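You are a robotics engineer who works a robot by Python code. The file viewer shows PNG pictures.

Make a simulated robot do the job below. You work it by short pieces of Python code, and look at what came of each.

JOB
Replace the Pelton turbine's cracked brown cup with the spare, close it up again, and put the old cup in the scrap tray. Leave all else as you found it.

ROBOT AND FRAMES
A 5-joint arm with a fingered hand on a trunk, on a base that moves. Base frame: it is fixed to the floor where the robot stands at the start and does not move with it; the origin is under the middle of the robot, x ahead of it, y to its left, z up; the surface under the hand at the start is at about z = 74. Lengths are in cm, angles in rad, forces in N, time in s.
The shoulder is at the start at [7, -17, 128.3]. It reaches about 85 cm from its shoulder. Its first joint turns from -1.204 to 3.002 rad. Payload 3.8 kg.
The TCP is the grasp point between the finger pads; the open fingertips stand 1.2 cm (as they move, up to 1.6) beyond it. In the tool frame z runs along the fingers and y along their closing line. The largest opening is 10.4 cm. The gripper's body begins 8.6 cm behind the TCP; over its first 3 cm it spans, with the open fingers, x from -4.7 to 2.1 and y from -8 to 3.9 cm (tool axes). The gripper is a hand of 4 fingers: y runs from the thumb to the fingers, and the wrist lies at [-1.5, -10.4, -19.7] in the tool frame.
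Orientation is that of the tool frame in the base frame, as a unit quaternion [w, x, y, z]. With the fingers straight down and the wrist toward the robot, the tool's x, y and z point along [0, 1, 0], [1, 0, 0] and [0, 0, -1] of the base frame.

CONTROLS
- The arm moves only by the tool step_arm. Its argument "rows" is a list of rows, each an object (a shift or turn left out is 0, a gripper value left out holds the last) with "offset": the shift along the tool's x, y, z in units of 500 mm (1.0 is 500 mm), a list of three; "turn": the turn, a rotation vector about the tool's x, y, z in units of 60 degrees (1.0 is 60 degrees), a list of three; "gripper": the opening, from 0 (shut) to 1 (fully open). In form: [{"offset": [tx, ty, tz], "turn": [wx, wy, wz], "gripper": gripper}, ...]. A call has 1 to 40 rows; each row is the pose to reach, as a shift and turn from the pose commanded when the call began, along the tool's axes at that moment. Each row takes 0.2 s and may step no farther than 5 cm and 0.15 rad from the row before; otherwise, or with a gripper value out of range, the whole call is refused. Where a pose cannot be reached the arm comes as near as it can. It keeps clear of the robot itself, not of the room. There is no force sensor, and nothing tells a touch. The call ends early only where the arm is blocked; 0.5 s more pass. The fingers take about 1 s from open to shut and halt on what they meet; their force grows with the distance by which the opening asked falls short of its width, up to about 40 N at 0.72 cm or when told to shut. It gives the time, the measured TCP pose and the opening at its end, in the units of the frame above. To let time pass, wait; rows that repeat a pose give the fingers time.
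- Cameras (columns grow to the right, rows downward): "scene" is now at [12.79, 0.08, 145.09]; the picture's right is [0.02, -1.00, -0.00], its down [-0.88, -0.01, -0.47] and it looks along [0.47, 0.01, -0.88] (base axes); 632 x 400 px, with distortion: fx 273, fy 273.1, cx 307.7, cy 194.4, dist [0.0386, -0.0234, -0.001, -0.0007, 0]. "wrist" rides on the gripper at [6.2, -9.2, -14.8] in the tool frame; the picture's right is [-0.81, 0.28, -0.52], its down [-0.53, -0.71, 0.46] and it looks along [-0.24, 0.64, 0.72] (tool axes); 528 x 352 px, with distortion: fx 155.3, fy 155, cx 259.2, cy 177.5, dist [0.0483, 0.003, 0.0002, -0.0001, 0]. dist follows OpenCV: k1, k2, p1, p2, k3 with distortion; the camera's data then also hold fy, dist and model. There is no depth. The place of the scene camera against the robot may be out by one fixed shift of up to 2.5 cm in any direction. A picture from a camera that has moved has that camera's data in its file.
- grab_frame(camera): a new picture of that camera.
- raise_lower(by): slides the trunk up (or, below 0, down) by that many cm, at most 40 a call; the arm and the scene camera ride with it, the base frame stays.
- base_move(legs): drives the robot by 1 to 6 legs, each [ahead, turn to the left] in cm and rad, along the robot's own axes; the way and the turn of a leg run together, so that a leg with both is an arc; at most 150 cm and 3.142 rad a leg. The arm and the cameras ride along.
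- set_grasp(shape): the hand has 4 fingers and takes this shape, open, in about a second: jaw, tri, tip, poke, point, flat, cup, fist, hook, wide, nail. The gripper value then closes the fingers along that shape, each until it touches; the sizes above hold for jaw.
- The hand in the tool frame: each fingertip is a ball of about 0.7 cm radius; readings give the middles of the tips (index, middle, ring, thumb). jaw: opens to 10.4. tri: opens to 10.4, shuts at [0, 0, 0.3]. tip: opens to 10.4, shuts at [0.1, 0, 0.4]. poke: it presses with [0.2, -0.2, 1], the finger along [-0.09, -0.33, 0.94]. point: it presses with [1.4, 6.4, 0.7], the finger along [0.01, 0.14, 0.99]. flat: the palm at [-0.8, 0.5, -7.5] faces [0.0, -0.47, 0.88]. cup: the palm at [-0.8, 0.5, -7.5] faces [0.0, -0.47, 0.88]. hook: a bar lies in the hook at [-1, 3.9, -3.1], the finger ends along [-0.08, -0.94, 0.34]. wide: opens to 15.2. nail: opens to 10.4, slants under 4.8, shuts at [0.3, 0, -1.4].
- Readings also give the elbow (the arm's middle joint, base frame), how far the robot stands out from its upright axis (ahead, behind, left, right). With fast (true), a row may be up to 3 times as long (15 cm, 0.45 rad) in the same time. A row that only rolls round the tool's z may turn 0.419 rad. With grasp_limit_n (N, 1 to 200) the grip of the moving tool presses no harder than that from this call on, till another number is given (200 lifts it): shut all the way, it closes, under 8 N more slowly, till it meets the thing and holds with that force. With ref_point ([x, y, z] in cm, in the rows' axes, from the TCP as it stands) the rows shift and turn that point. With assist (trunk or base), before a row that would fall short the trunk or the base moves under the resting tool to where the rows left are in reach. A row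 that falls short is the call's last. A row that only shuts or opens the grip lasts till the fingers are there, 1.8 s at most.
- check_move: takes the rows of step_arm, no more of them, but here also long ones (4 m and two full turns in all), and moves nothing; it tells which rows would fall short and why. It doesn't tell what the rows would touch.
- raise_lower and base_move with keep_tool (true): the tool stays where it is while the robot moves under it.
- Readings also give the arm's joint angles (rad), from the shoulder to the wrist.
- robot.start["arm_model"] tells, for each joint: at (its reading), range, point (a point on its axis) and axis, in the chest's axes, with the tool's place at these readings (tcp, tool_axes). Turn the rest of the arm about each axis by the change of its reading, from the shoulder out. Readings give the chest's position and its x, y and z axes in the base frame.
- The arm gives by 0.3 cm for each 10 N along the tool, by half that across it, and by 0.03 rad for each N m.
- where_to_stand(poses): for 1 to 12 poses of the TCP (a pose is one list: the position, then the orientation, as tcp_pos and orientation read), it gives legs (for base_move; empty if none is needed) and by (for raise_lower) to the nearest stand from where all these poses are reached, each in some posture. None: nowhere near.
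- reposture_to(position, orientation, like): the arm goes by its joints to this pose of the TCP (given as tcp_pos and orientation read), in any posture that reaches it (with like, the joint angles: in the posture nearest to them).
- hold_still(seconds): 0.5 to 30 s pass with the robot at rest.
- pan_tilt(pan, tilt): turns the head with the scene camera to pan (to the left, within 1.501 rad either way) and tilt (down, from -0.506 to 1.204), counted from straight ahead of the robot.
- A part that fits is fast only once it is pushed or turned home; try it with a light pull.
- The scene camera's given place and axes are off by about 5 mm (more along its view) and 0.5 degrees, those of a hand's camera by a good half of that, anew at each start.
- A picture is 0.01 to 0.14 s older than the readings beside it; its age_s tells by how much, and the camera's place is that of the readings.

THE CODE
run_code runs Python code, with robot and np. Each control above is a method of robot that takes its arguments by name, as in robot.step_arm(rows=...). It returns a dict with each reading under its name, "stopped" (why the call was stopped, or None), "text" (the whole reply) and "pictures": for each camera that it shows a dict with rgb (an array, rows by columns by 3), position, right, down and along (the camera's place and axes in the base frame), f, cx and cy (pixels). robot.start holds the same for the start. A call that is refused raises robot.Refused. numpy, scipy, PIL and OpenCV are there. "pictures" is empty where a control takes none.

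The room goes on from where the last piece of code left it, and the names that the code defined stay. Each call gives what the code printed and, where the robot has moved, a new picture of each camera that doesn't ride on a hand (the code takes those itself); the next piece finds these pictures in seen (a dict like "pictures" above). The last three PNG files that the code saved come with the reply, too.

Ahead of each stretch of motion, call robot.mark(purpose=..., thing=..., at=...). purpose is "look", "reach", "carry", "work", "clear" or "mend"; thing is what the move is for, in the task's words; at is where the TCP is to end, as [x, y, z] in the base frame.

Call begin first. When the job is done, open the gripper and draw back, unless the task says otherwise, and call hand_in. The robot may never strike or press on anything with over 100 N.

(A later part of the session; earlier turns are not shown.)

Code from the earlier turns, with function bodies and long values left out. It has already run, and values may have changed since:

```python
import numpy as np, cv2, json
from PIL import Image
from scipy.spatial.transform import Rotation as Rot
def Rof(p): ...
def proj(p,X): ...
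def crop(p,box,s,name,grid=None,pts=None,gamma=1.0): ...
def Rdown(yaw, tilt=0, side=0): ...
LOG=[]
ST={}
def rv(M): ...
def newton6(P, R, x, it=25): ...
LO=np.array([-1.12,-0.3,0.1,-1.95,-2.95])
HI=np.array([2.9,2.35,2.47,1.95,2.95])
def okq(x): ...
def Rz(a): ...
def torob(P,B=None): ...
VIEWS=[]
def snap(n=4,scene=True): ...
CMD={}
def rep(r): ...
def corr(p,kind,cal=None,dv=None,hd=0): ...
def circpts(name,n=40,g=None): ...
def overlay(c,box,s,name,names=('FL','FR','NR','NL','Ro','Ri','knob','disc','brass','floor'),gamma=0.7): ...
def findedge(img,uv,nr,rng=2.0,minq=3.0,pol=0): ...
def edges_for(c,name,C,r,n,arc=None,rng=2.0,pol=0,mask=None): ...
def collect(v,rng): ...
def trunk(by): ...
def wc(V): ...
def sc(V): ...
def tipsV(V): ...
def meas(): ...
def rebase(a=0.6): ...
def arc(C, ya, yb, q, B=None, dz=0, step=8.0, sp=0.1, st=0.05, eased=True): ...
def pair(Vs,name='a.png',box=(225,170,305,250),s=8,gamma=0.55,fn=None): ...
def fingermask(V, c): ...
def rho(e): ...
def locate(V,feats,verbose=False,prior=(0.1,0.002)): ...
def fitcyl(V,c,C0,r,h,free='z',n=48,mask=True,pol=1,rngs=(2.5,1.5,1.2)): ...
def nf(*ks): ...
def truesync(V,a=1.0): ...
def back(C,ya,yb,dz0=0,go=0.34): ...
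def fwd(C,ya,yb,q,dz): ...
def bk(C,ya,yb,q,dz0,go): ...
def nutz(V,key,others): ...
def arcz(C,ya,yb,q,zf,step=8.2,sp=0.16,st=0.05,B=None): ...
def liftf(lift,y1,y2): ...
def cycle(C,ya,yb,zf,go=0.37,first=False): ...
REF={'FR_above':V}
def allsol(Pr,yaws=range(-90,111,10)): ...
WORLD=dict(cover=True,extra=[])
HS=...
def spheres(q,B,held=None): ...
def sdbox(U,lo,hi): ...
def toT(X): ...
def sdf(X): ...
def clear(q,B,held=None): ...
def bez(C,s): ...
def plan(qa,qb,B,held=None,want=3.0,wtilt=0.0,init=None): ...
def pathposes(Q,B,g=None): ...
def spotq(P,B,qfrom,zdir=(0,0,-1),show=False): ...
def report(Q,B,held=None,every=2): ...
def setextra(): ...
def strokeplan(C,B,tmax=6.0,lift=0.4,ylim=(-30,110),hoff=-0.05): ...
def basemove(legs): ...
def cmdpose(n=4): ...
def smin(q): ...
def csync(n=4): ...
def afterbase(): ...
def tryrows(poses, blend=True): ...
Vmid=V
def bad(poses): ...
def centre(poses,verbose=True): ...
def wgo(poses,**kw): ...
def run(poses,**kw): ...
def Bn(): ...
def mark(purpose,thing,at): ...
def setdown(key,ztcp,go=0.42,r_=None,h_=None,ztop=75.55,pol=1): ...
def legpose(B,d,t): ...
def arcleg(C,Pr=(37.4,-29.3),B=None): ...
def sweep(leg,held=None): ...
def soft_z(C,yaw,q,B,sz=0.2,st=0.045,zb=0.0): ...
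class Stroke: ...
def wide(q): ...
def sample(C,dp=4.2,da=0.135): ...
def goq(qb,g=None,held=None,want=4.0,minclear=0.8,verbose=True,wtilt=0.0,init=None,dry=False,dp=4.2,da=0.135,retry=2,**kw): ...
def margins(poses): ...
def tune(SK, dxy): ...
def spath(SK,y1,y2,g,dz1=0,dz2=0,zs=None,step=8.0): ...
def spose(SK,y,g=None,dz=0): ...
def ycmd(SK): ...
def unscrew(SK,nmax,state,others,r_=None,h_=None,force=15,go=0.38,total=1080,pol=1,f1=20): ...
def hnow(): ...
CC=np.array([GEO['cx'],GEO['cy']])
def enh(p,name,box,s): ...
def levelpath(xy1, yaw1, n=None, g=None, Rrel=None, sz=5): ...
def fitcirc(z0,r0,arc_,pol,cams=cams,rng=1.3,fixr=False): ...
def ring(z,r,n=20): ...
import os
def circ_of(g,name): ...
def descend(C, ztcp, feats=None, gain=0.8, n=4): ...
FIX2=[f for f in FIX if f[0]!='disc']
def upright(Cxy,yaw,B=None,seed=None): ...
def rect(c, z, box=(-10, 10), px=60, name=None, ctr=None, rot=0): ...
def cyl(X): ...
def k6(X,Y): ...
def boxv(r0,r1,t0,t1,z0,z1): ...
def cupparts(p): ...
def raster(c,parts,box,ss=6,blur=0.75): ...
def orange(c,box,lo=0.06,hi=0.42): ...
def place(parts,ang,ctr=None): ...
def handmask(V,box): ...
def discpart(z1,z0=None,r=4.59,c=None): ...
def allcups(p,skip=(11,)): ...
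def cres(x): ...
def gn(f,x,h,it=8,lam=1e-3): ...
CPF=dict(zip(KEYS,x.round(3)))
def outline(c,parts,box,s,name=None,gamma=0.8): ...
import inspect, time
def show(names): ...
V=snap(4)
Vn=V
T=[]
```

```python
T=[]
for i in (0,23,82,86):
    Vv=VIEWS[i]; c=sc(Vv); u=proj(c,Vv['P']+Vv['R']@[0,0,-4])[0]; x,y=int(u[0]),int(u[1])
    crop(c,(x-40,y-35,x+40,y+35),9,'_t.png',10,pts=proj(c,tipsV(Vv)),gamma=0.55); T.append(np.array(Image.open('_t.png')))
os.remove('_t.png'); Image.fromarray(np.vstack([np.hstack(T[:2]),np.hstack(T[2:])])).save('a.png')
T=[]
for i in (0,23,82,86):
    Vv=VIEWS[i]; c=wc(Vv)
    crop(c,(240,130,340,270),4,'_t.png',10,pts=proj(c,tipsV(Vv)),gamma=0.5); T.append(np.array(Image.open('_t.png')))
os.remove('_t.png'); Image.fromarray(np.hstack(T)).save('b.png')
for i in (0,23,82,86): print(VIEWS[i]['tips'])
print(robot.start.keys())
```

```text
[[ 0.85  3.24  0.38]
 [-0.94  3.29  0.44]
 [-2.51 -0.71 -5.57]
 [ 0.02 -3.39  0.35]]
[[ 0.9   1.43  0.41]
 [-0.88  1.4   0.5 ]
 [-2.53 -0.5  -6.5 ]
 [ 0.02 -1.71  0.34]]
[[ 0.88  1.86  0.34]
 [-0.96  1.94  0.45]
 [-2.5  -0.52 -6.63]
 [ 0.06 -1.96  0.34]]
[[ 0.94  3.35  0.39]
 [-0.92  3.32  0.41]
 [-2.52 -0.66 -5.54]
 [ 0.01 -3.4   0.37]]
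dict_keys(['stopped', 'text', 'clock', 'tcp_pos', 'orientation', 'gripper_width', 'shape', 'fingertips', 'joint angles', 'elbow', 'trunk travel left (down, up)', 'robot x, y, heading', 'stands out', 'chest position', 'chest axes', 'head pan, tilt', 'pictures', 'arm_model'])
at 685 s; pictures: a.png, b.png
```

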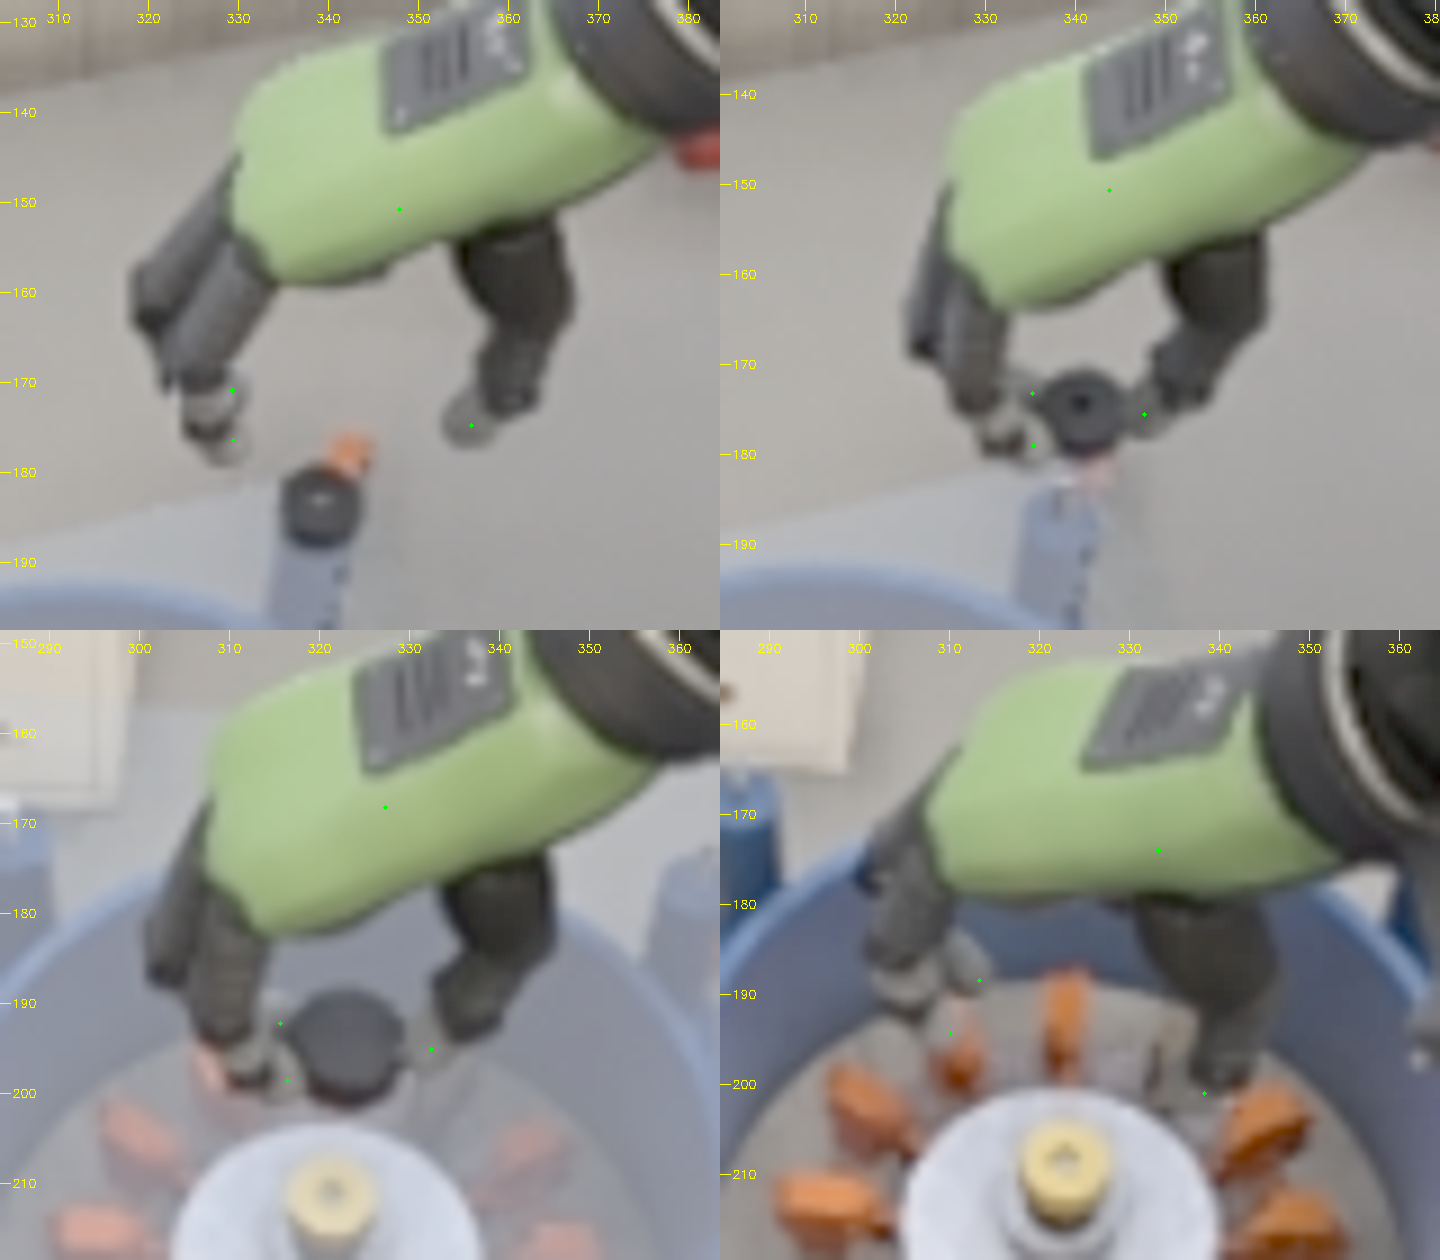

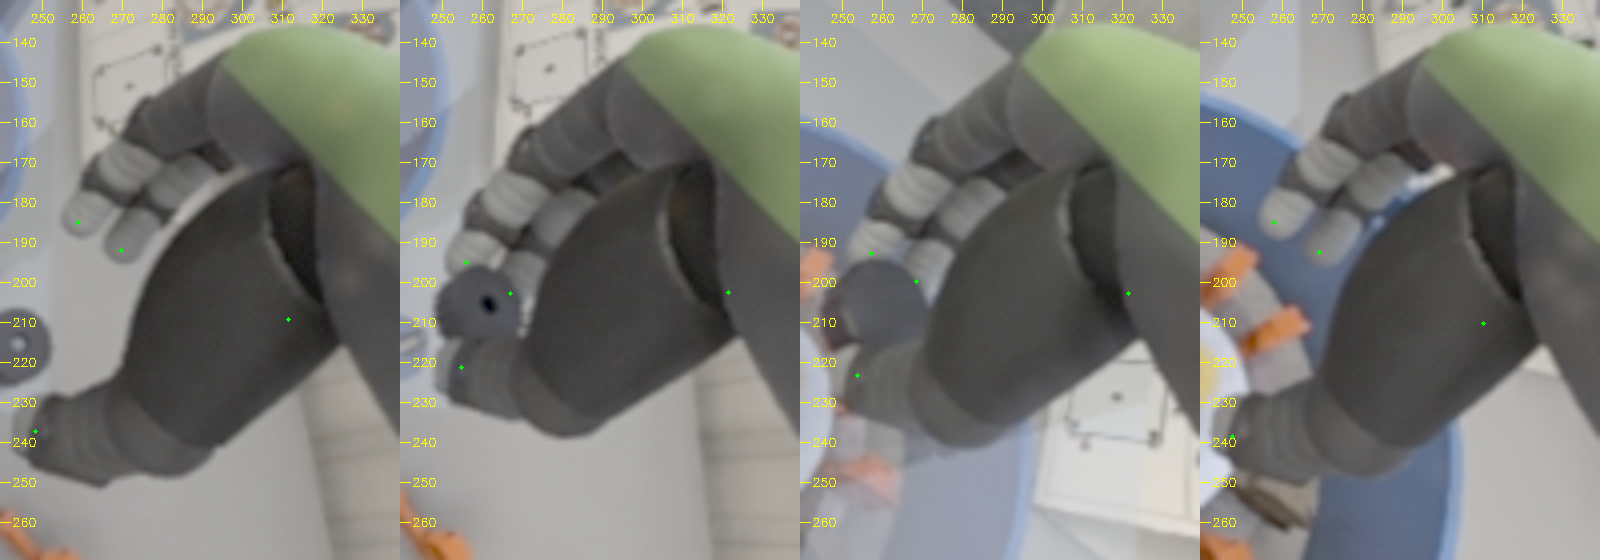

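```python
def sideplane(Vv,x=0,cam='s',px=50):
    c=sc(Vv) if cam=='s' else wc(Vv); ys=7-(np.arange(14*px)+.5)/px; zs=-11+(np.arange(13*px)+.5)/px
    Z,Y=np.meshgrid(zs,ys,indexing='ij'); X=np.c_[np.full(Z.size,x),Y.ravel(),Z.ravel()]@Vv['R'].T+Vv['P']
    uv=proj(c,X).reshape(Z.shape+(2,)).astype(np.float32); a=cv2.remap(c['rgb'],uv[...,0],uv[...,1],cv2.INTER_CUBIC); a=(255*(a/255.)**0.55).astype(np.uint8)
    for k in range(-6,7): p=int((7-k)*px); cv2.line(a,(p,0),(p,a.shape[0]),(255,255,0) if k==0 else (150,150,60),1); cv2.putText(a,str(k),(p+2,14),0,0.45,(255,255,0),1)
    for k in range(-10,2): p=int((k+11)*px); cv2.line(a,(0,p),(a.shape[1],p),(255,255,0) if k==0 else (150,150,60),1); cv2.putText(a,str(k),(2,p-2),0,0.45,(255,255,0),1)
    for t in Vv['tips']: cv2.circle(a,(int((7-t[1])*px),int((t[2]+11)*px)),3,(0,255,0),-1)
    return a
Image.fromarray(np.vstack([np.hstack([sideplane(VIEWS[23],0),sideplane(VIEWS[23],0.9)]),np.hstack([sideplane(VIEWS[0],0),sideplane(VIEWS[0],0.9)])])).save('a.png')
```

```text
at 685 s; pictures: a.png
```

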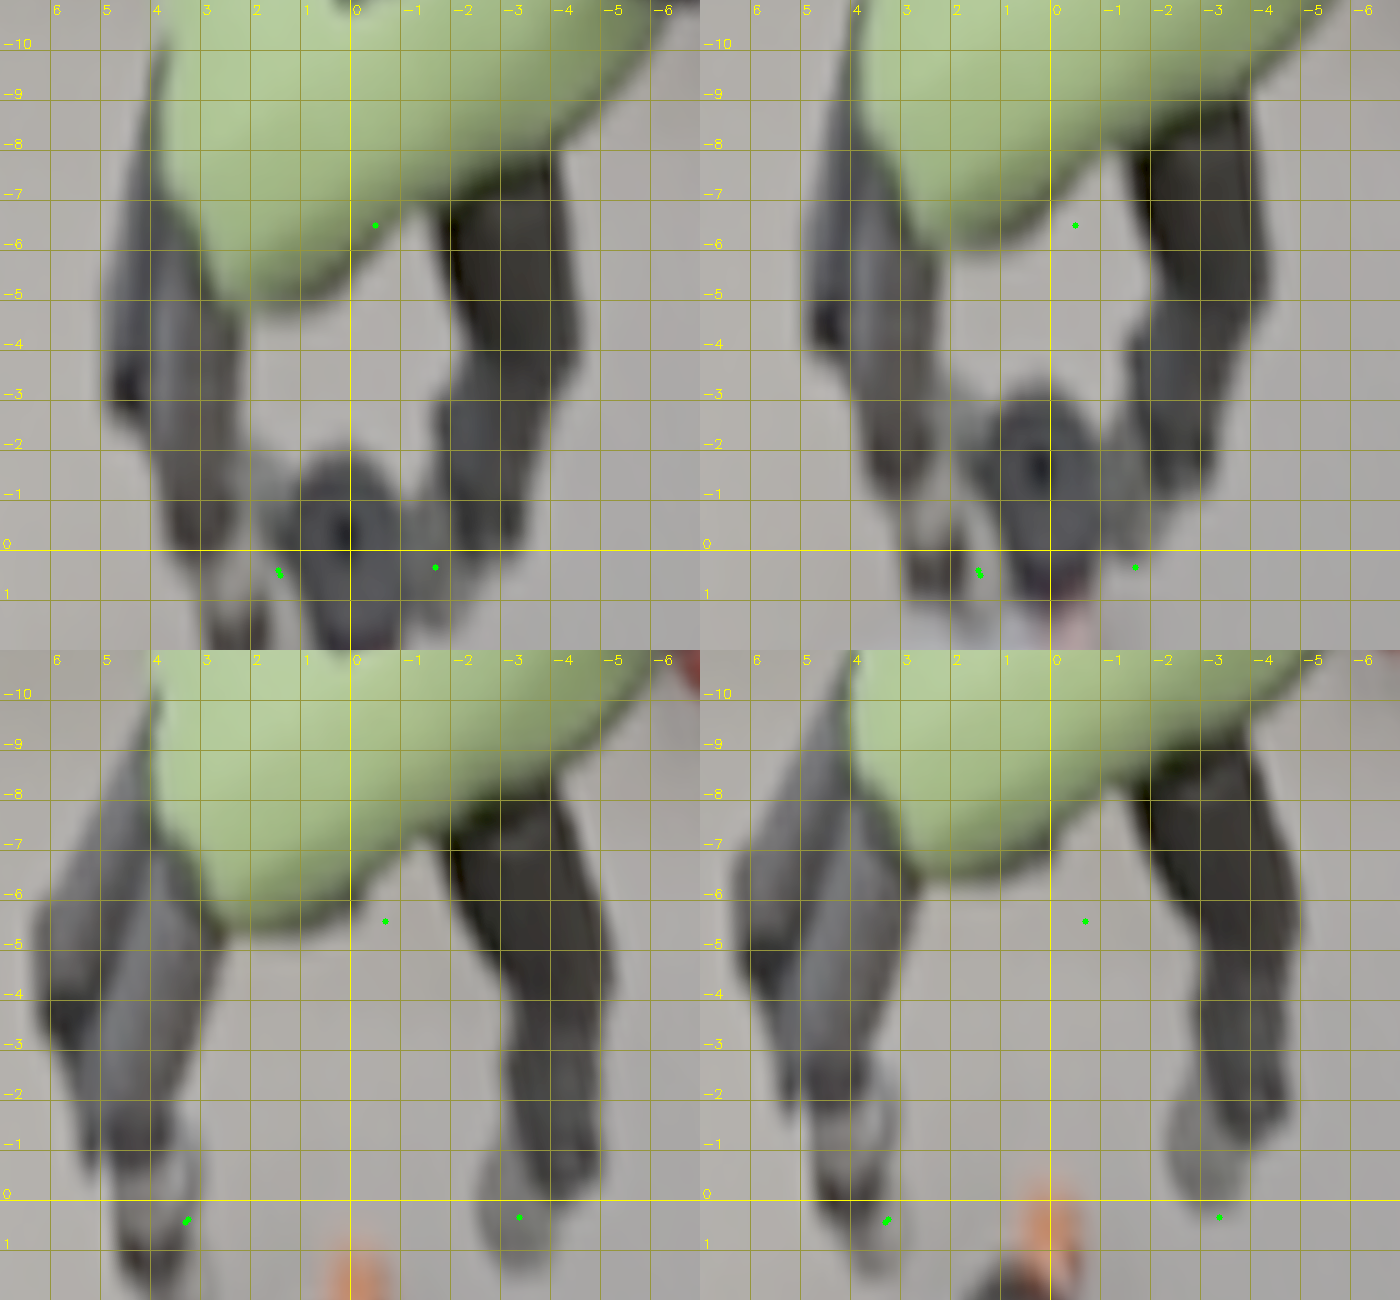

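```python
def cupT(parts,x,y,ang,dz=0,rb=6.9):
    # cup whose block centre (r=rb,t=0) is at x,y
    R=Rz(np.radians(ang)); return [(X-[rb,0,0])@R.T+[x,y,dz] for X in parts]
PF=cupparts(CPF)
cs=[]
for Vv in (Vmid,REF['FR_above'],VIEWS[0],VIEWS[1],VIEWS[27]):
    c=wc(Vv); u=proj(c,[63.6,-14.7,75.5])[0]; print(u)
    x,y=int(u[0]),int(u[1]); box=(x-28,y-24,x+28,min(y+24,352)); cs.append((c,box,orange(c,box)))
def f(x): return np.concatenate([(raster(c,cupT(PF,*x),box)-o).ravel() for c,box,o in cs[:4]])
x,e=gn(f,[64.8,-15.1,-19,74.03-81.7],np.array([.05,.05,.5,.05]),12); print(x,e); SP0=x
Image.fromarray(np.hstack([outline(c,cupT(PF,*x),box,7)[:330] for c,box,o in cs[:4]])).save('a.png')
def Rcup(ang,lean=8):
    a=np.radians(ang); th=np.array([-np.sin(a),np.cos(a),0]); return Rot.from_rotvec(-np.radians(lean)*th).as_matrix()@Rdown(a+np.pi/2)
print(Rcup(-20.6))
def solve6(P,R,B=None,seeds=None):
    B=Bn() if B is None else B; out=[]
    for s in seeds or [np.r_[-0.9,1.9,2.1,-0.1,1.3,38],np.r_[-0.95,1.4,1.4,0.4,1.1,48],np.r_[-0.95,1.9,1.5,0.5,1.2,35],np.r_[-0.9,1.1,1.3,0.2,1.1,53],np.r_[-0.9,1.9,1.2,0.8,1.2,30]]:
        s=np.array(s,float); s[5]+=P[2]; x,ok=newton6(torob(P,B),Rz(-B[2])@R,s,50)
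        if ok and not any(np.abs(x-o).max()<0.02 for o in out): out.append(x)
    return out
for nm,P,a in (('brown',[48.0,-4.45,84.85],-20.6),('spare',[x[0],x[1],77.2],x[2]),('old',[66,-23,77.2],-20.6)):
    for ln in (0,5,8):
        print(nm,ln,[(s.round(2),okq(s)) for s in solve6(np.array(P),Rcup(a,ln))])
print(LO,HI)
```

```text
[238.154 275.164]
[245.716 263.568]
[248.59  269.154]
[251.237 265.005]
[238.154 275.164]
[ 64.783 -15.347 -30.681  -7.688] 31.33936380004816
[[-0.927  0.352  0.13 ]
 [ 0.348  0.936 -0.049]
 [-0.139 -0.    -0.99 ]]
brown 0 [(array([ -0.9 ,   1.82,   2.02,  -0.26,   1.58, 124.18]), np.True_)]
brown 5 [(array([ -0.9 ,   1.83,   2.09,  -0.4 ,   1.53, 123.8 ]), np.True_)]
brown 8 [(array([ -0.9 ,   1.83,   2.12,  -0.47,   1.51, 123.41]), np.True_)]
spare 0 [(array([ -0.92,   1.75,   1.38,   0.27,   1.64, 116.33]), np.True_)]
spare 5 [(array([ -0.92,   1.74,   1.44,   0.14,   1.58, 117.2 ]), np.True_)]
spare 8 [(array([ -0.92,   1.74,   1.48,   0.06,   1.55, 117.56]), np.True_)]
old 0 [(array([ -0.93,   1.66,   1.11,   0.65,   1.42, 115.9 ]), np.True_)]
old 5 [(array([ -0.92,   1.63,   1.18,   0.51,   1.33, 117.6 ]), np.True_)]
old 8 [(array([ -0.91,   1.61,   1.22,   0.43,   1.28, 118.45]), np.True_)]
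[-1.12 -0.3   0.1  -1.95 -2.95] [2.9  2.4  2.47 1.95 2.95]
at 685 s; pictures: a.png
```

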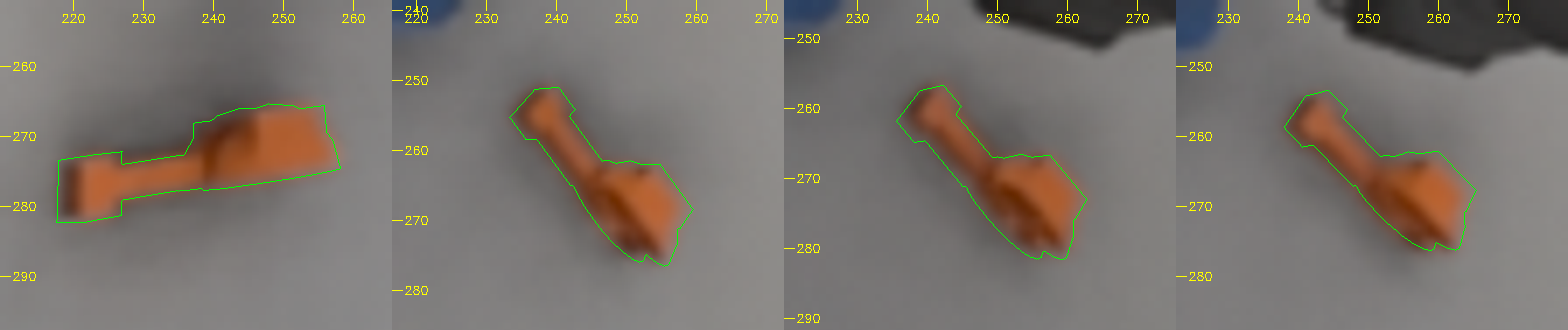

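```python
LEAN=7
AB=CPF['th0']-30
def cupw(r,t,z,ang=None,ctr=None):
    ang=AB if ang is None else ang; ctr=CC if ctr is None else ctr
    return Rz(np.radians(ang))@np.array([r,t,z],float)+np.r_[ctr,0]
Rb_=Rcup(AB,LEAN); Gb=cupw(6.85,0.3,84.4); Pb=Gb-Rb_@[0,-0.07,0.38]
xb=solve6(Pb,Rb_)[0]; print(Pb,xb)
HUP=xb[5]+8.0
mark('clear','clamp disc',CMD['P']+[0,0,HUP-hnow()])
r=trunk(HUP-hnow()); csync(); rep(r)
WORLD['cover']=False
goq(xb[:5],g=[0.55,0.17],dp=3.5,dry=True,want=3.0)
```

```text
[47.939 -4.334 84.777] [ -0.896   1.838   2.114  -0.451   1.522 123.377]
t 685.9 P [ 55.09 -25.89  81.62] yaw 62.1 err [0.104 0.136 0.249] [-0.004 -0.001  0.004] q [-0.96   1.356  1.393  0.283  1.211] h 131.30 g 5.69
0 [ 55.2 -25.4  81.8] tilt 1 yaw 62 [-0.96  1.37  1.41  0.27  1.22] clear 4.3 (2)
4 [ 58.  -18.6  85.5] tilt 6 yaw 65 [-0.91  1.51  1.54  0.1   1.27] clear 3.8 (3)
8 [ 59.6 -12.7  89.4] tilt 10 yaw 67 [-0.86  1.62  1.66 -0.05  1.31] clear 3.9 (6)
12 [59.5 -8.3 92.5] tilt 14 yaw 69 [-0.82  1.71  1.77 -0.18  1.35] clear 3.0 (2)
16 [55.2 -4.4 94.3] tilt 13 yaw 70 [-0.82  1.8   1.96 -0.35  1.44] clear 3.0 (2)
20 [48.4 -4.3 92.8] tilt 7 yaw 69 [-0.89  1.84  2.11 -0.45  1.52] clear 3.0 (1)
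21 [47.9 -4.3 92.7] tilt 7 yaw 69 [-0.9   1.84  2.11 -0.45  1.52] clear 3.1 (1)
NOT RUN 2.8557567150468843 22
at 686 s; pictures: scene
```

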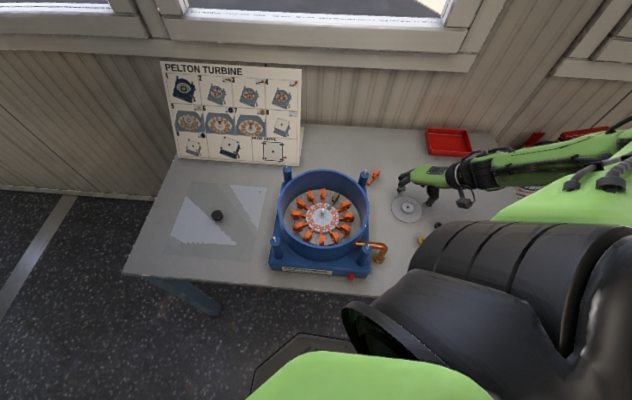

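```python
mark('reach','cracked brown cup',Pb)
r=goq(xb[:5],g=[0.55,0.17],dp=3.5,want=3.0,verbose=False)
V=snap(6); REF['cup_above']=V; c=locate(V,FIX2,True); print(ST['tips'],ST['g'])
Image.fromarray(V['w']['rgb']).resize((1056,704),Image.BICUBIC).save('a.png')
outline(c,allcups(CPF,skip=()),(170,150,290,290),8,'b.png')
```

```text
t 690.8 P [47.93 -4.39 92.82] yaw 69.3 err [-0.011 -0.058  0.17 ] [ 0.002  0.002 -0.001] q [-0.895  1.836  2.115 -0.45   1.522] h 131.35 g 1.78
n 216 mad 0.12 dv [ 0.089 -0.003  0.001  0.002  0.001  0.   ] TCP [48.034 -4.422 92.821]
[[ 0.74  1.57  0.26]
 [-0.92  1.39  0.28]
 [-2.55 -0.7  -5.61]
 [ 0.13 -1.07  0.24]] 1.78
at 691 s; pictures: scene, a.png, b.png
```

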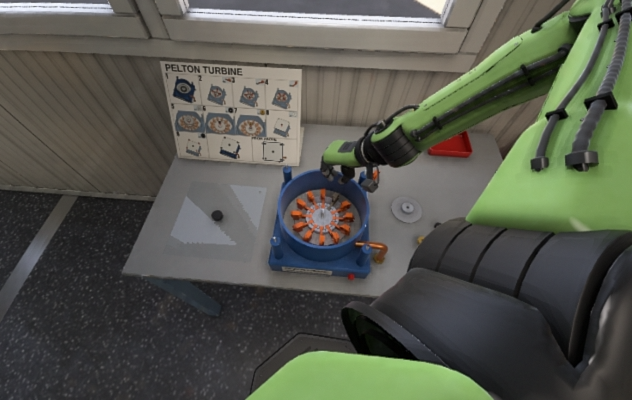

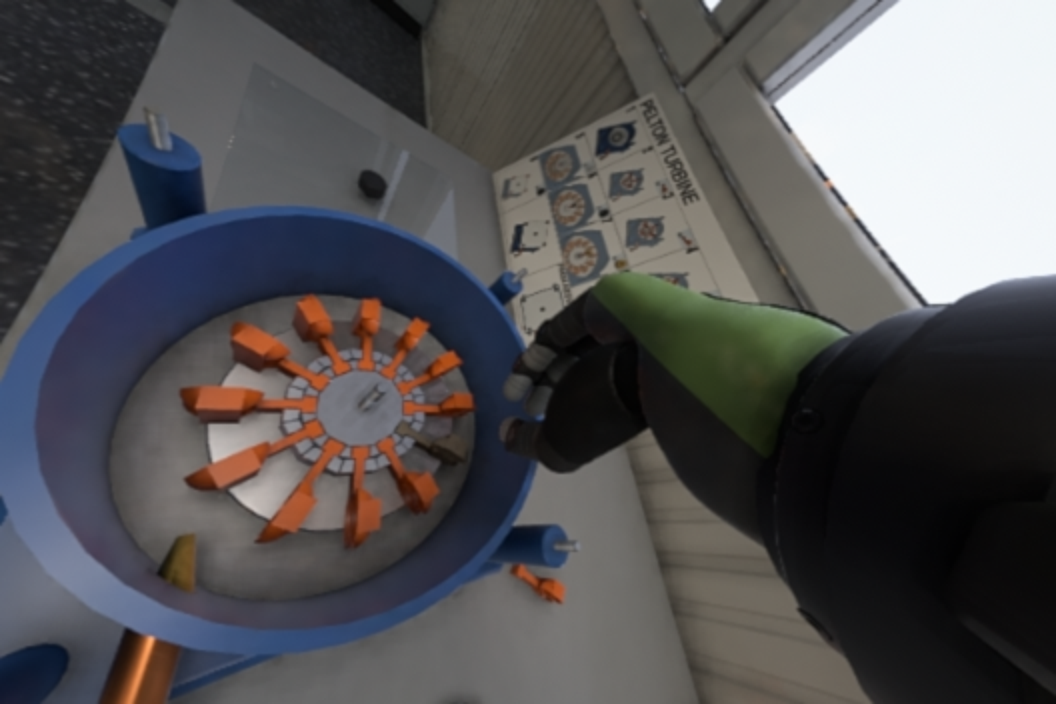

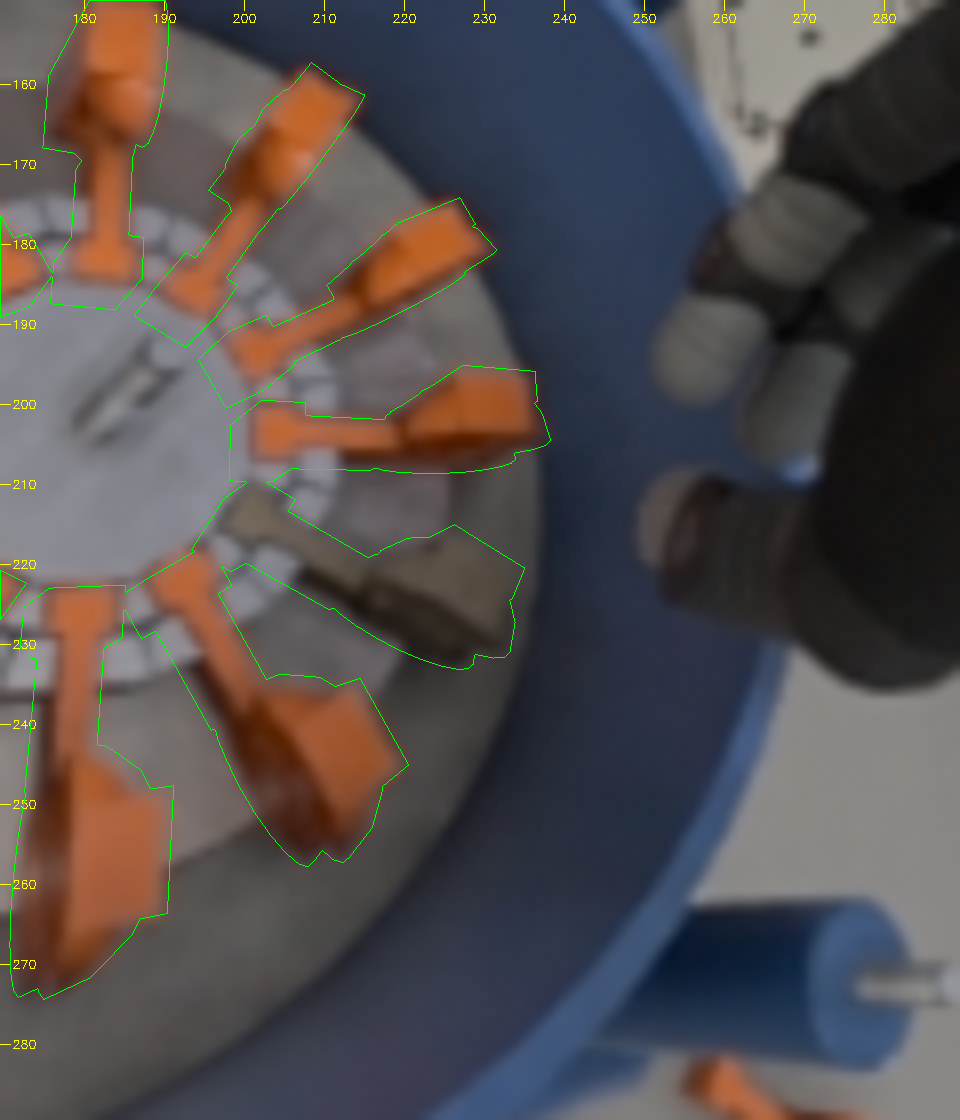

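```python
r=robot.grab_frame(camera='wrist'); print(r.keys()); print(r['text'])
rows=[]
for L in LOG:
    if L.get('shape')=='tri':
        t=np.array(L['fingertips']); rows.append([L['clock'],L['gripper_width'],t[0,1],t[1,1],t[3,1],t[0,0],t[1,0],t[3,0],t[2,2]])
rows=np.array(rows); free=rows[rows[:,8]>-5.8]
o=free[np.argsort(free[:,1])]; print(o[::6].round(2))
print(rows[rows[:,8]<=-5.8][::8].round(2))
```

```text
dict_keys(['stopped', 'text', 'taken', 'pictures'])
taken
[[690.8    1.78   1.57   1.39  -1.07   0.74  -0.92   0.13  -5.61]
 [162.     3.92   2.61   2.75  -2.75   0.71  -0.94   0.04  -5.61]
 [489.8    4.28   2.87   2.89  -2.99   0.81  -0.79   0.04  -5.52]
 [649.3    4.31   2.87   2.93  -2.98   0.95  -0.94  -0.08  -5.49]
 [516.     4.37   2.89   2.88  -3.     0.95  -0.88   0.    -5.54]
 [276.4    4.48   2.87   2.87  -2.95   0.87  -0.89  -0.01  -5.51]
 [495.6    5.03   3.29   3.32  -3.37   0.74  -0.73   0.07  -5.52]
 [ 20.8    5.2    3.24   3.29  -3.39   0.85  -0.94   0.02  -5.57]]
[[ 27.2    1.67   1.4    1.39  -1.75   0.86  -0.75  -0.02  -5.97]
 [ 80.4    1.53   1.46   1.61  -1.7    0.91  -0.86  -0.04  -6.5 ]
 [138.     1.56   1.43   1.51  -1.71   0.9   -0.9    0.02  -6.5 ]
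 [186.9    1.23   1.51   1.54  -1.81   0.91  -0.9    0.03  -6.63]
 [254.9    1.85   1.53   1.52  -1.54   0.89  -1.04   0.02  -6.62]
 [320.4    1.83   1.42   1.5   -1.66   1.04  -0.86   0.18  -6.52]
 [376.1    1.61   1.43   1.28  -1.82   0.85  -1.04  -0.03  -6.62]
 [444.9    1.65   1.27   1.33  -1.72   1.01  -0.91  -0.07  -6.47]
 [498.7    2.38   1.79   1.86  -1.96   0.88  -0.88   0.06  -6.08]
 [548.6    1.62   1.43   1.58  -1.7    0.97  -0.71  -0.04  -6.55]
 [622.7    1.67   1.38   1.47  -1.72   0.98  -1.06   0.13  -6.48]
 [659.3    1.22   1.04   1.3   -1.46   1.03  -0.9    0.06  -6.59]]
at 691 s; pictures: none, as the robot has not moved
```

```python
V=REF['cup_above']
pair([V,VIEWS[23],VIEWS[0]],box=(235,170,295,250),s=8,gamma=0.5,fn=tipsV)
c=sc(V); u=proj(c,V['P']+V['R']@[0,0,-3])[0]; x,y=int(u[0]),int(u[1]); crop(c,(x-40,y-30,x+40,y+45),12,'b.png',10,pts=proj(c,tipsV(V)),gamma=0.5)
Image.fromarray(np.hstack([sideplane(V,0),sideplane(V,0.9)])).save('c.png')
print(ST['r']['text'])
```

```text
clock: 690.8
tcp_pos: [47.93, -4.39, 92.82]
orientation: [0.059, 0.179, 0.982, -0.01]
gripper_width: 1.78
shape: tri
fingertips: [[0.74, 1.57, 0.26], [-0.92, 1.39, 0.28], [-2.55, -0.7, -5.61], [0.13, -1.07, 0.24]]
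joint angles: [-0.895, 1.836, 0.0, 2.115, 0.0, -0.45, 1.522]
elbow: [44.2, -31.69, 134.64]
joints allow a turn about the tool's z of: [0.0, 0.0]
trunk travel left (down, up): [-76.5, 17.5]
robot x, y, heading: [-4.72, -13.45, 0.903]
stands out: [45.3, 27.2, 30.9, 57.2]
chest position: [-4.65, -13.51, 131.35]
chest axes: [[0.6173, 0.7867, 0.0], [-0.7867, 0.6173, 0.0003], [0.0003, -0.0001, 1.0]]
head pan, tilt: [-0.651, 1.0]
at 691 s; pictures: a.png, b.png, c.png
```

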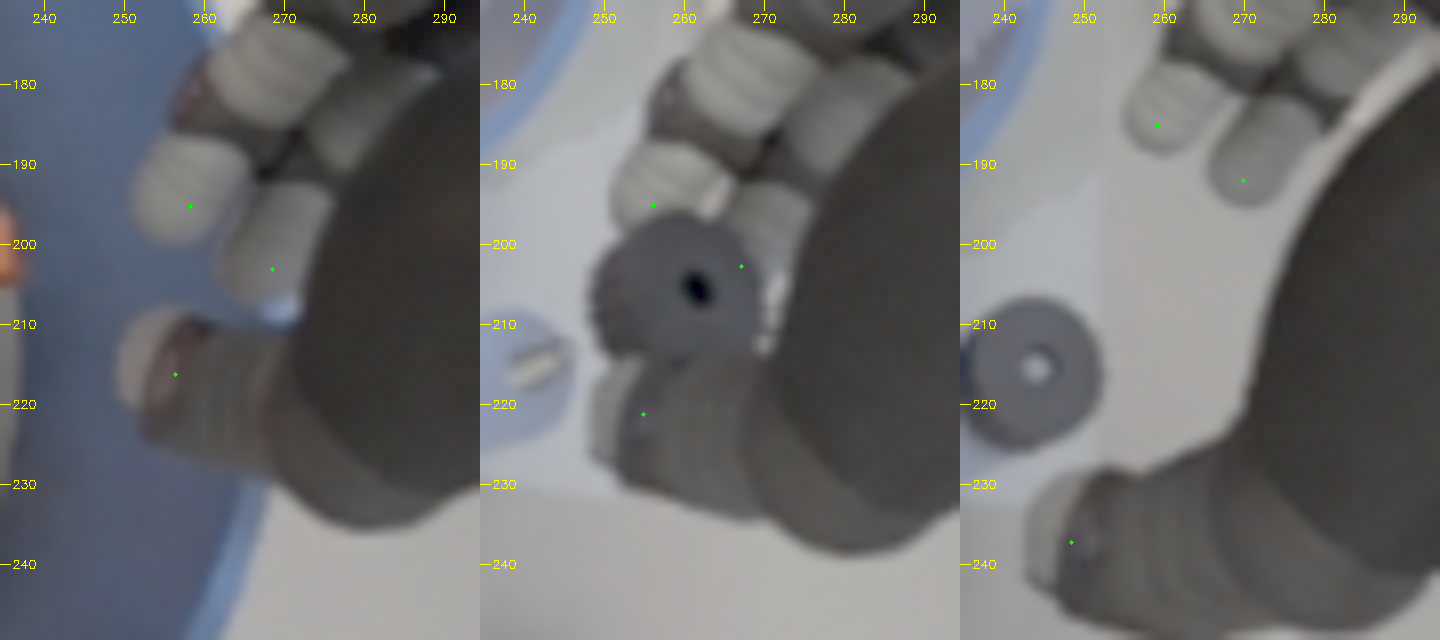

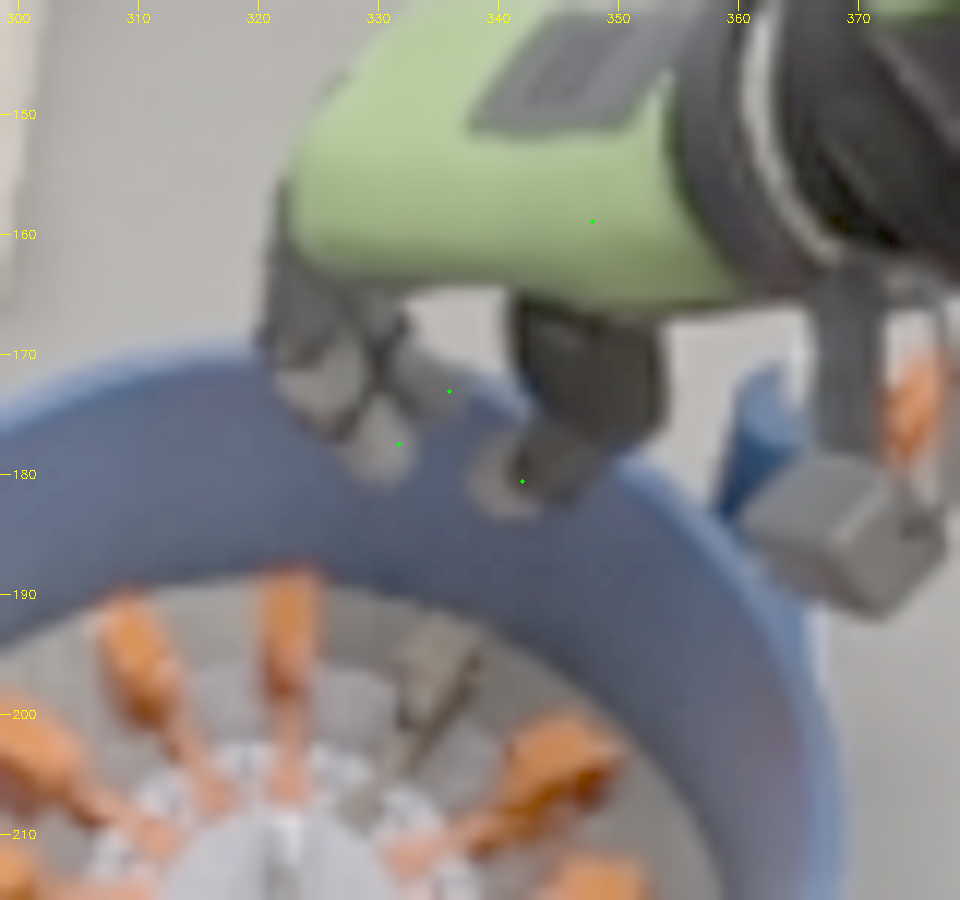

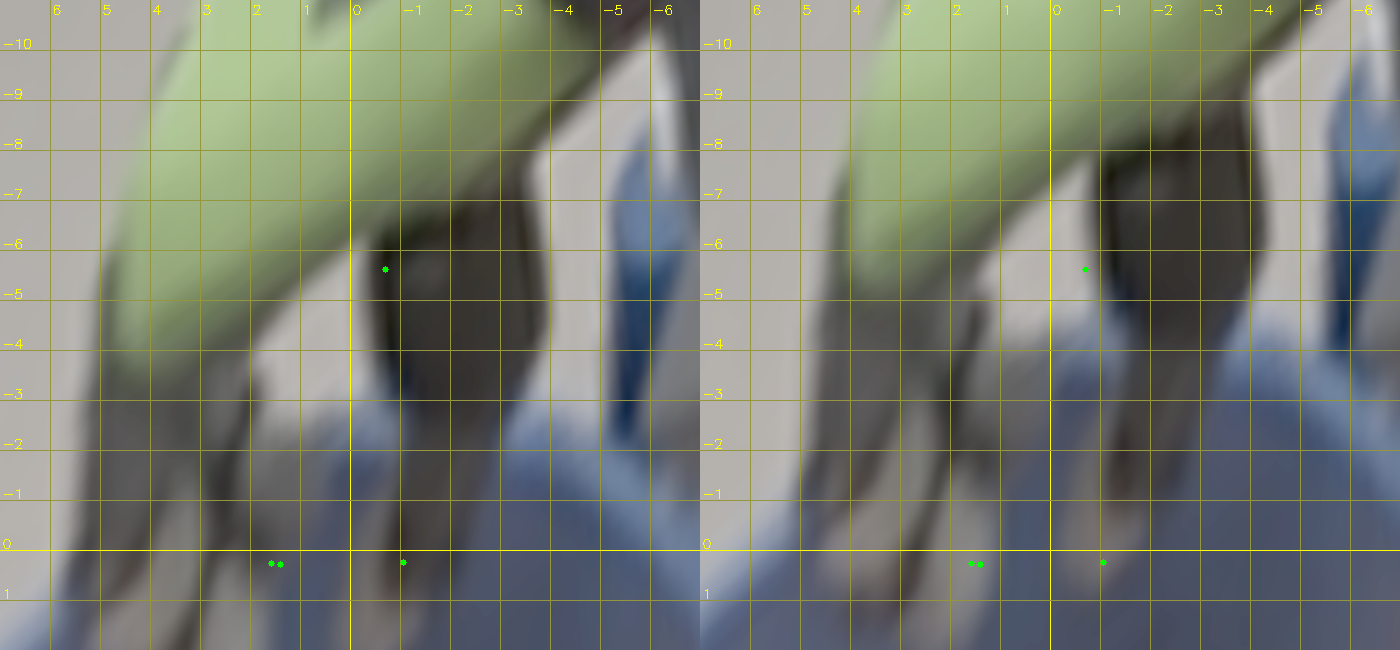

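```python
from scipy import ndimage as ndi
def chroma(c): a=c['rgb'].astype(np.float32); return a[...,0]-0.5*(a[...,1]+a[...,2])
def alpha(c,box):
    x0,y0,x1,y1=box; C=np.maximum(chroma(c)-2,0); s=orange(c,(0,0,c['rgb'].shape[1],c['rgb'].shape[0]))
    core=(s>0.95).astype(np.float32); core=ndi.binary_erosion(core,iterations=1).astype(np.float32)
    w=cv2.GaussianBlur(core,(0,0),1.0); m=cv2.GaussianBlur(core*C,(0,0),1.0)/np.maximum(w,1e-6); m=np.where(w>1e-3,m,ndi.maximum_filter(C,5)); m=np.maximum(m,35)
    return np.clip(np.where(core>0,1,C/m),0,1)[y0:y1,x0:x1]
def cupseated(p,rh=4.4):
    P=cupparts(p); z=p['zs']
    return [boxv(p['r0'],p['r1'],-p['wr'],p['wr'],z-.01,z),boxv(p['r1'],rh,-p['ws'],p['ws'],z-.01,z),boxv(rh,p['ec']-p['ea']+0.5,-p['ws'],p['ws'],p['zb'],z)]+P[2:]
def seated(p,skip=(11,)):
    P=cupseated(p); return sum([place(P,p['th0']+30*k) for k in range(12) if k not in skip],[])
V=REF['cup_above']; c=V['c']; box=(80,140,245,285); A=alpha(c,box)
sp=[(c_,b_,alpha(c_,b_)) for c_,b_,o in cs[:3]]
u=proj(c,[63.6,-14.7,75.5])[0]; x,y=int(u[0]),int(u[1]); b_=(x-18,y-16,x+22,y+18); sp.append((c,b_,alpha(c,b_)))
csn=sc(Vn); bs=(283,168,362,240); As=alpha(csn,bs)
keys=list(CPF.keys())
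def f(x):
    p=dict(zip(keys,x[:len(keys)])); s=x[len(keys):]; P=cupparts(p)
    c2=dict(c); c2['position']=c['position']+s[4:7]
    c3=dict(csn); c3['position']=csn['position']+np.r_[s[7:9],0]
    S=seated(p)
    return np.concatenate([(raster(c2,S,box,4)-A).ravel(),(raster(c3,S,bs,4)-As).ravel()]+[(raster(c_,cupT(P,*s[:4]),b_,4)-o).ravel() for c_,b_,o in sp]+[s[4:7]*10,[30*(s[3]+p['zb']-74.03)]])
x0=np.r_[[CPF[k] for k in keys],SP0,0,0,0,0,0]; h=np.r_[0.3,[0.04]*(len(keys)-1),.04,.04,.4,.04,[.04]*5]
t=time.time(); x,e=gn(f,x0,h,10); print(time.time()-t,e)
CP2=dict(zip(keys,x[:len(keys)].round(3).tolist())); print(CP2,x[len(keys):]); SP1=x[len(keys):len(keys)+4]
c2=dict(c); c2['position']=c['position']+x[len(keys)+4:len(keys)+7]
outline(c2,seated(CP2,skip=()),box,8,'a.png')
Image.fromarray(np.hstack([outline(c_,cupT(cupparts(CP2),*SP1),b_,7)[:230] for c_,b_,o in sp])).save('b.png')
```

```text
15.558396100997925 537.8993245203802
{'th0': 9.523, 'r0': 2.757, 'r1': 3.533, 'wr': 0.514, 'ws': 0.272, 'zs': 83.284, 'zb': 82.124, 'b0': 6.106, 'b1': 7.668, 't0': -0.317, 't1': 0.842, 'zt': 85.112, 'ec': 6.892, 'ea': 1.558, 'et': -0.295, 'eb': 1.214, 'ez': 0.899} [ 64.966 -15.387 -30.021  -8.072   0.035   0.044  -0.014   0.085  -0.265]
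at 691 s; pictures: a.png, b.png
```

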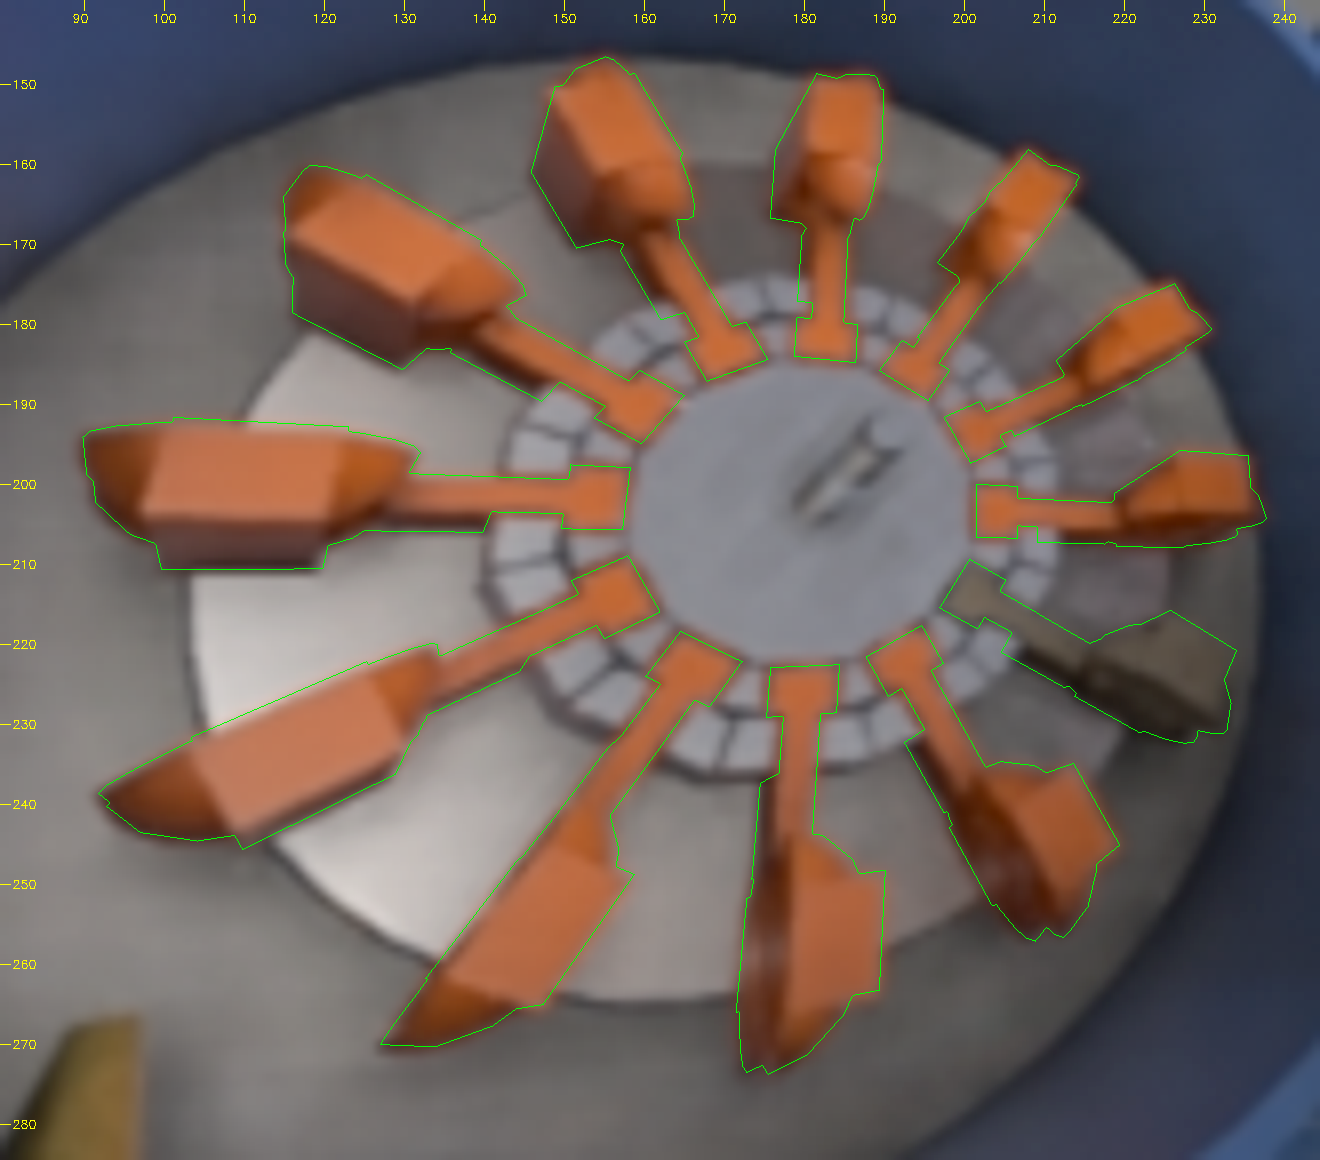

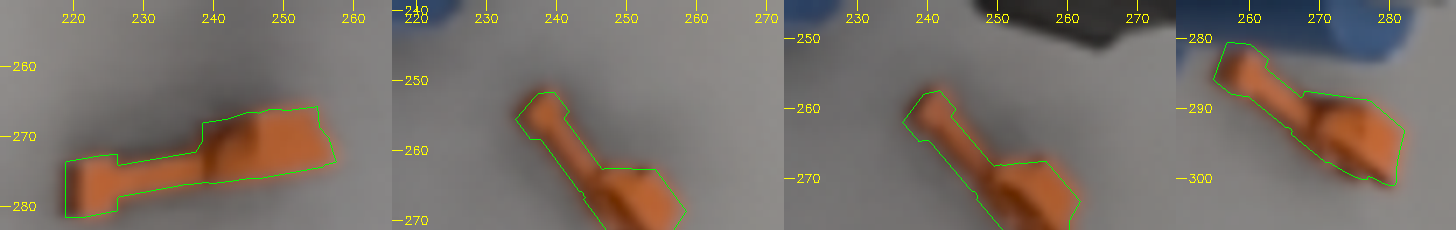

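```python
CPF=CP2; AB=CP2['th0']-30; SEAT=seated(CP2)
def hubloc(V,skip=(11,),extra=None,verbose=True,mask=None):
    # camera pose from the housing's circles, then from the orange cups
    c=locate(V,FIX2); S=seated(CP2,skip); uv=proj(c,np.vstack(S)); H,W=c['rgb'].shape[:2]
    box=(max(0,int(uv[:,0].min())-5),max(0,int(uv[:,1].min())-5),min(W,int(uv[:,0].max())+6),min(H,int(uv[:,1].max())+6))
    A=alpha(c,box); M=handmask(V,box).astype(float)
    if mask is not None: M=M*mask(c,box)
    ctr=np.r_[CC,83.5]
    def cam(d):
        Rr=Rot.from_rotvec(d[3:]).as_matrix(); k=dict(c); k['position']=ctr+Rr@(c['position']-ctr)+d[:3]; k['right'],k['down'],k['along']=Rof(c)@Rr.T; return k
    f=lambda d: np.r_[((raster(cam(d),S,box,4)-A)*M).ravel(),d[:3]*3,d[3:5]*600,d[5]*200]
    d,e=gn(f,np.zeros(6),np.r_[[.03]*3,[.004]*3],6); k=cam(d); c0_=corr(V['w'],'w'); dR=Rof(k).T@Rof(c0_)
    V['Pt']=k['position']+dR@(V['P']-c0_['position']); V['Rt']=dR@V['R']; V['c']=k; V['box']=box
    if verbose: print('hub d',d,'e %.0f'%e,'TCP',V['Pt'],'cup frame',tocup(V['Pt']),'rot',np.degrees(Rz(-np.radians(AB))@rv(V['Rt']@Rcup(AB,LEAN).T)).round(2))
    return k
def tocup(X,ang=None,ctr=None):
    ang=AB if ang is None else ang; ctr=CC if ctr is None else ctr
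    return (np.array(X,float)-np.r_[ctr,0])@Rz(np.radians(ang))
V=REF['cup_above']; hubloc(V)
r=trunk(86.45-V['Pt'][2]); csync(); rep(r)
V=snap(6); REF['cup_low']=V; c=hubloc(V); print(ST['tips'],'\n',tocup(V['Pt']+V['tips']@V['Rt'].T), 'cmd',tocup(CMD['P']),'read',tocup(ST['P']))
outline(c,seated(CP2,skip=()),(150,140,300,280),8,'a.png')
cc=sc(V); u=proj(cc,V['P'])[0]; x,y=int(u[0]),int(u[1]); crop(cc,(x-45,y-45,x+45,y+35),12,'b.png',10,gamma=0.6)
```

```text
hub d [ 0.033  0.04  -0.007 -0.001 -0.    -0.   ] e 330 TCP [48.064 -4.378 92.817] cup frame [ 6.937  0.358 92.817] rot [-0.03  0.02 -0.21]
t 692.1 P [47.93 -4.18 86.43] yaw 69.3 err [-0.011  0.152  0.147] [-0.     0.    -0.001] q [-0.894  1.838  2.115 -0.452  1.522] h 124.96 g 1.66
hub d [ 0.04   0.056  0.028 -0.001 -0.001 -0.002] e 617 TCP [47.985 -4.199 86.519] cup frame [ 6.8    0.498 86.519] rot [-0.08 -0.16 -0.29]
[[ 0.83  1.59  0.4 ]
 [-0.86  1.56  0.38]
 [-2.55 -0.7  -5.61]
 [-0.01 -1.68  0.25]] 
 [[ 6.034  2.091 86.017]
 [ 7.708  2.053 86.247]
 [ 8.627 -0.203 92.404]
 [ 6.832 -1.183 86.275]] cmd [ 6.783  0.371 86.297] read [ 6.742  0.496 86.43 ]
at 692 s; pictures: scene, a.png, b.png
```

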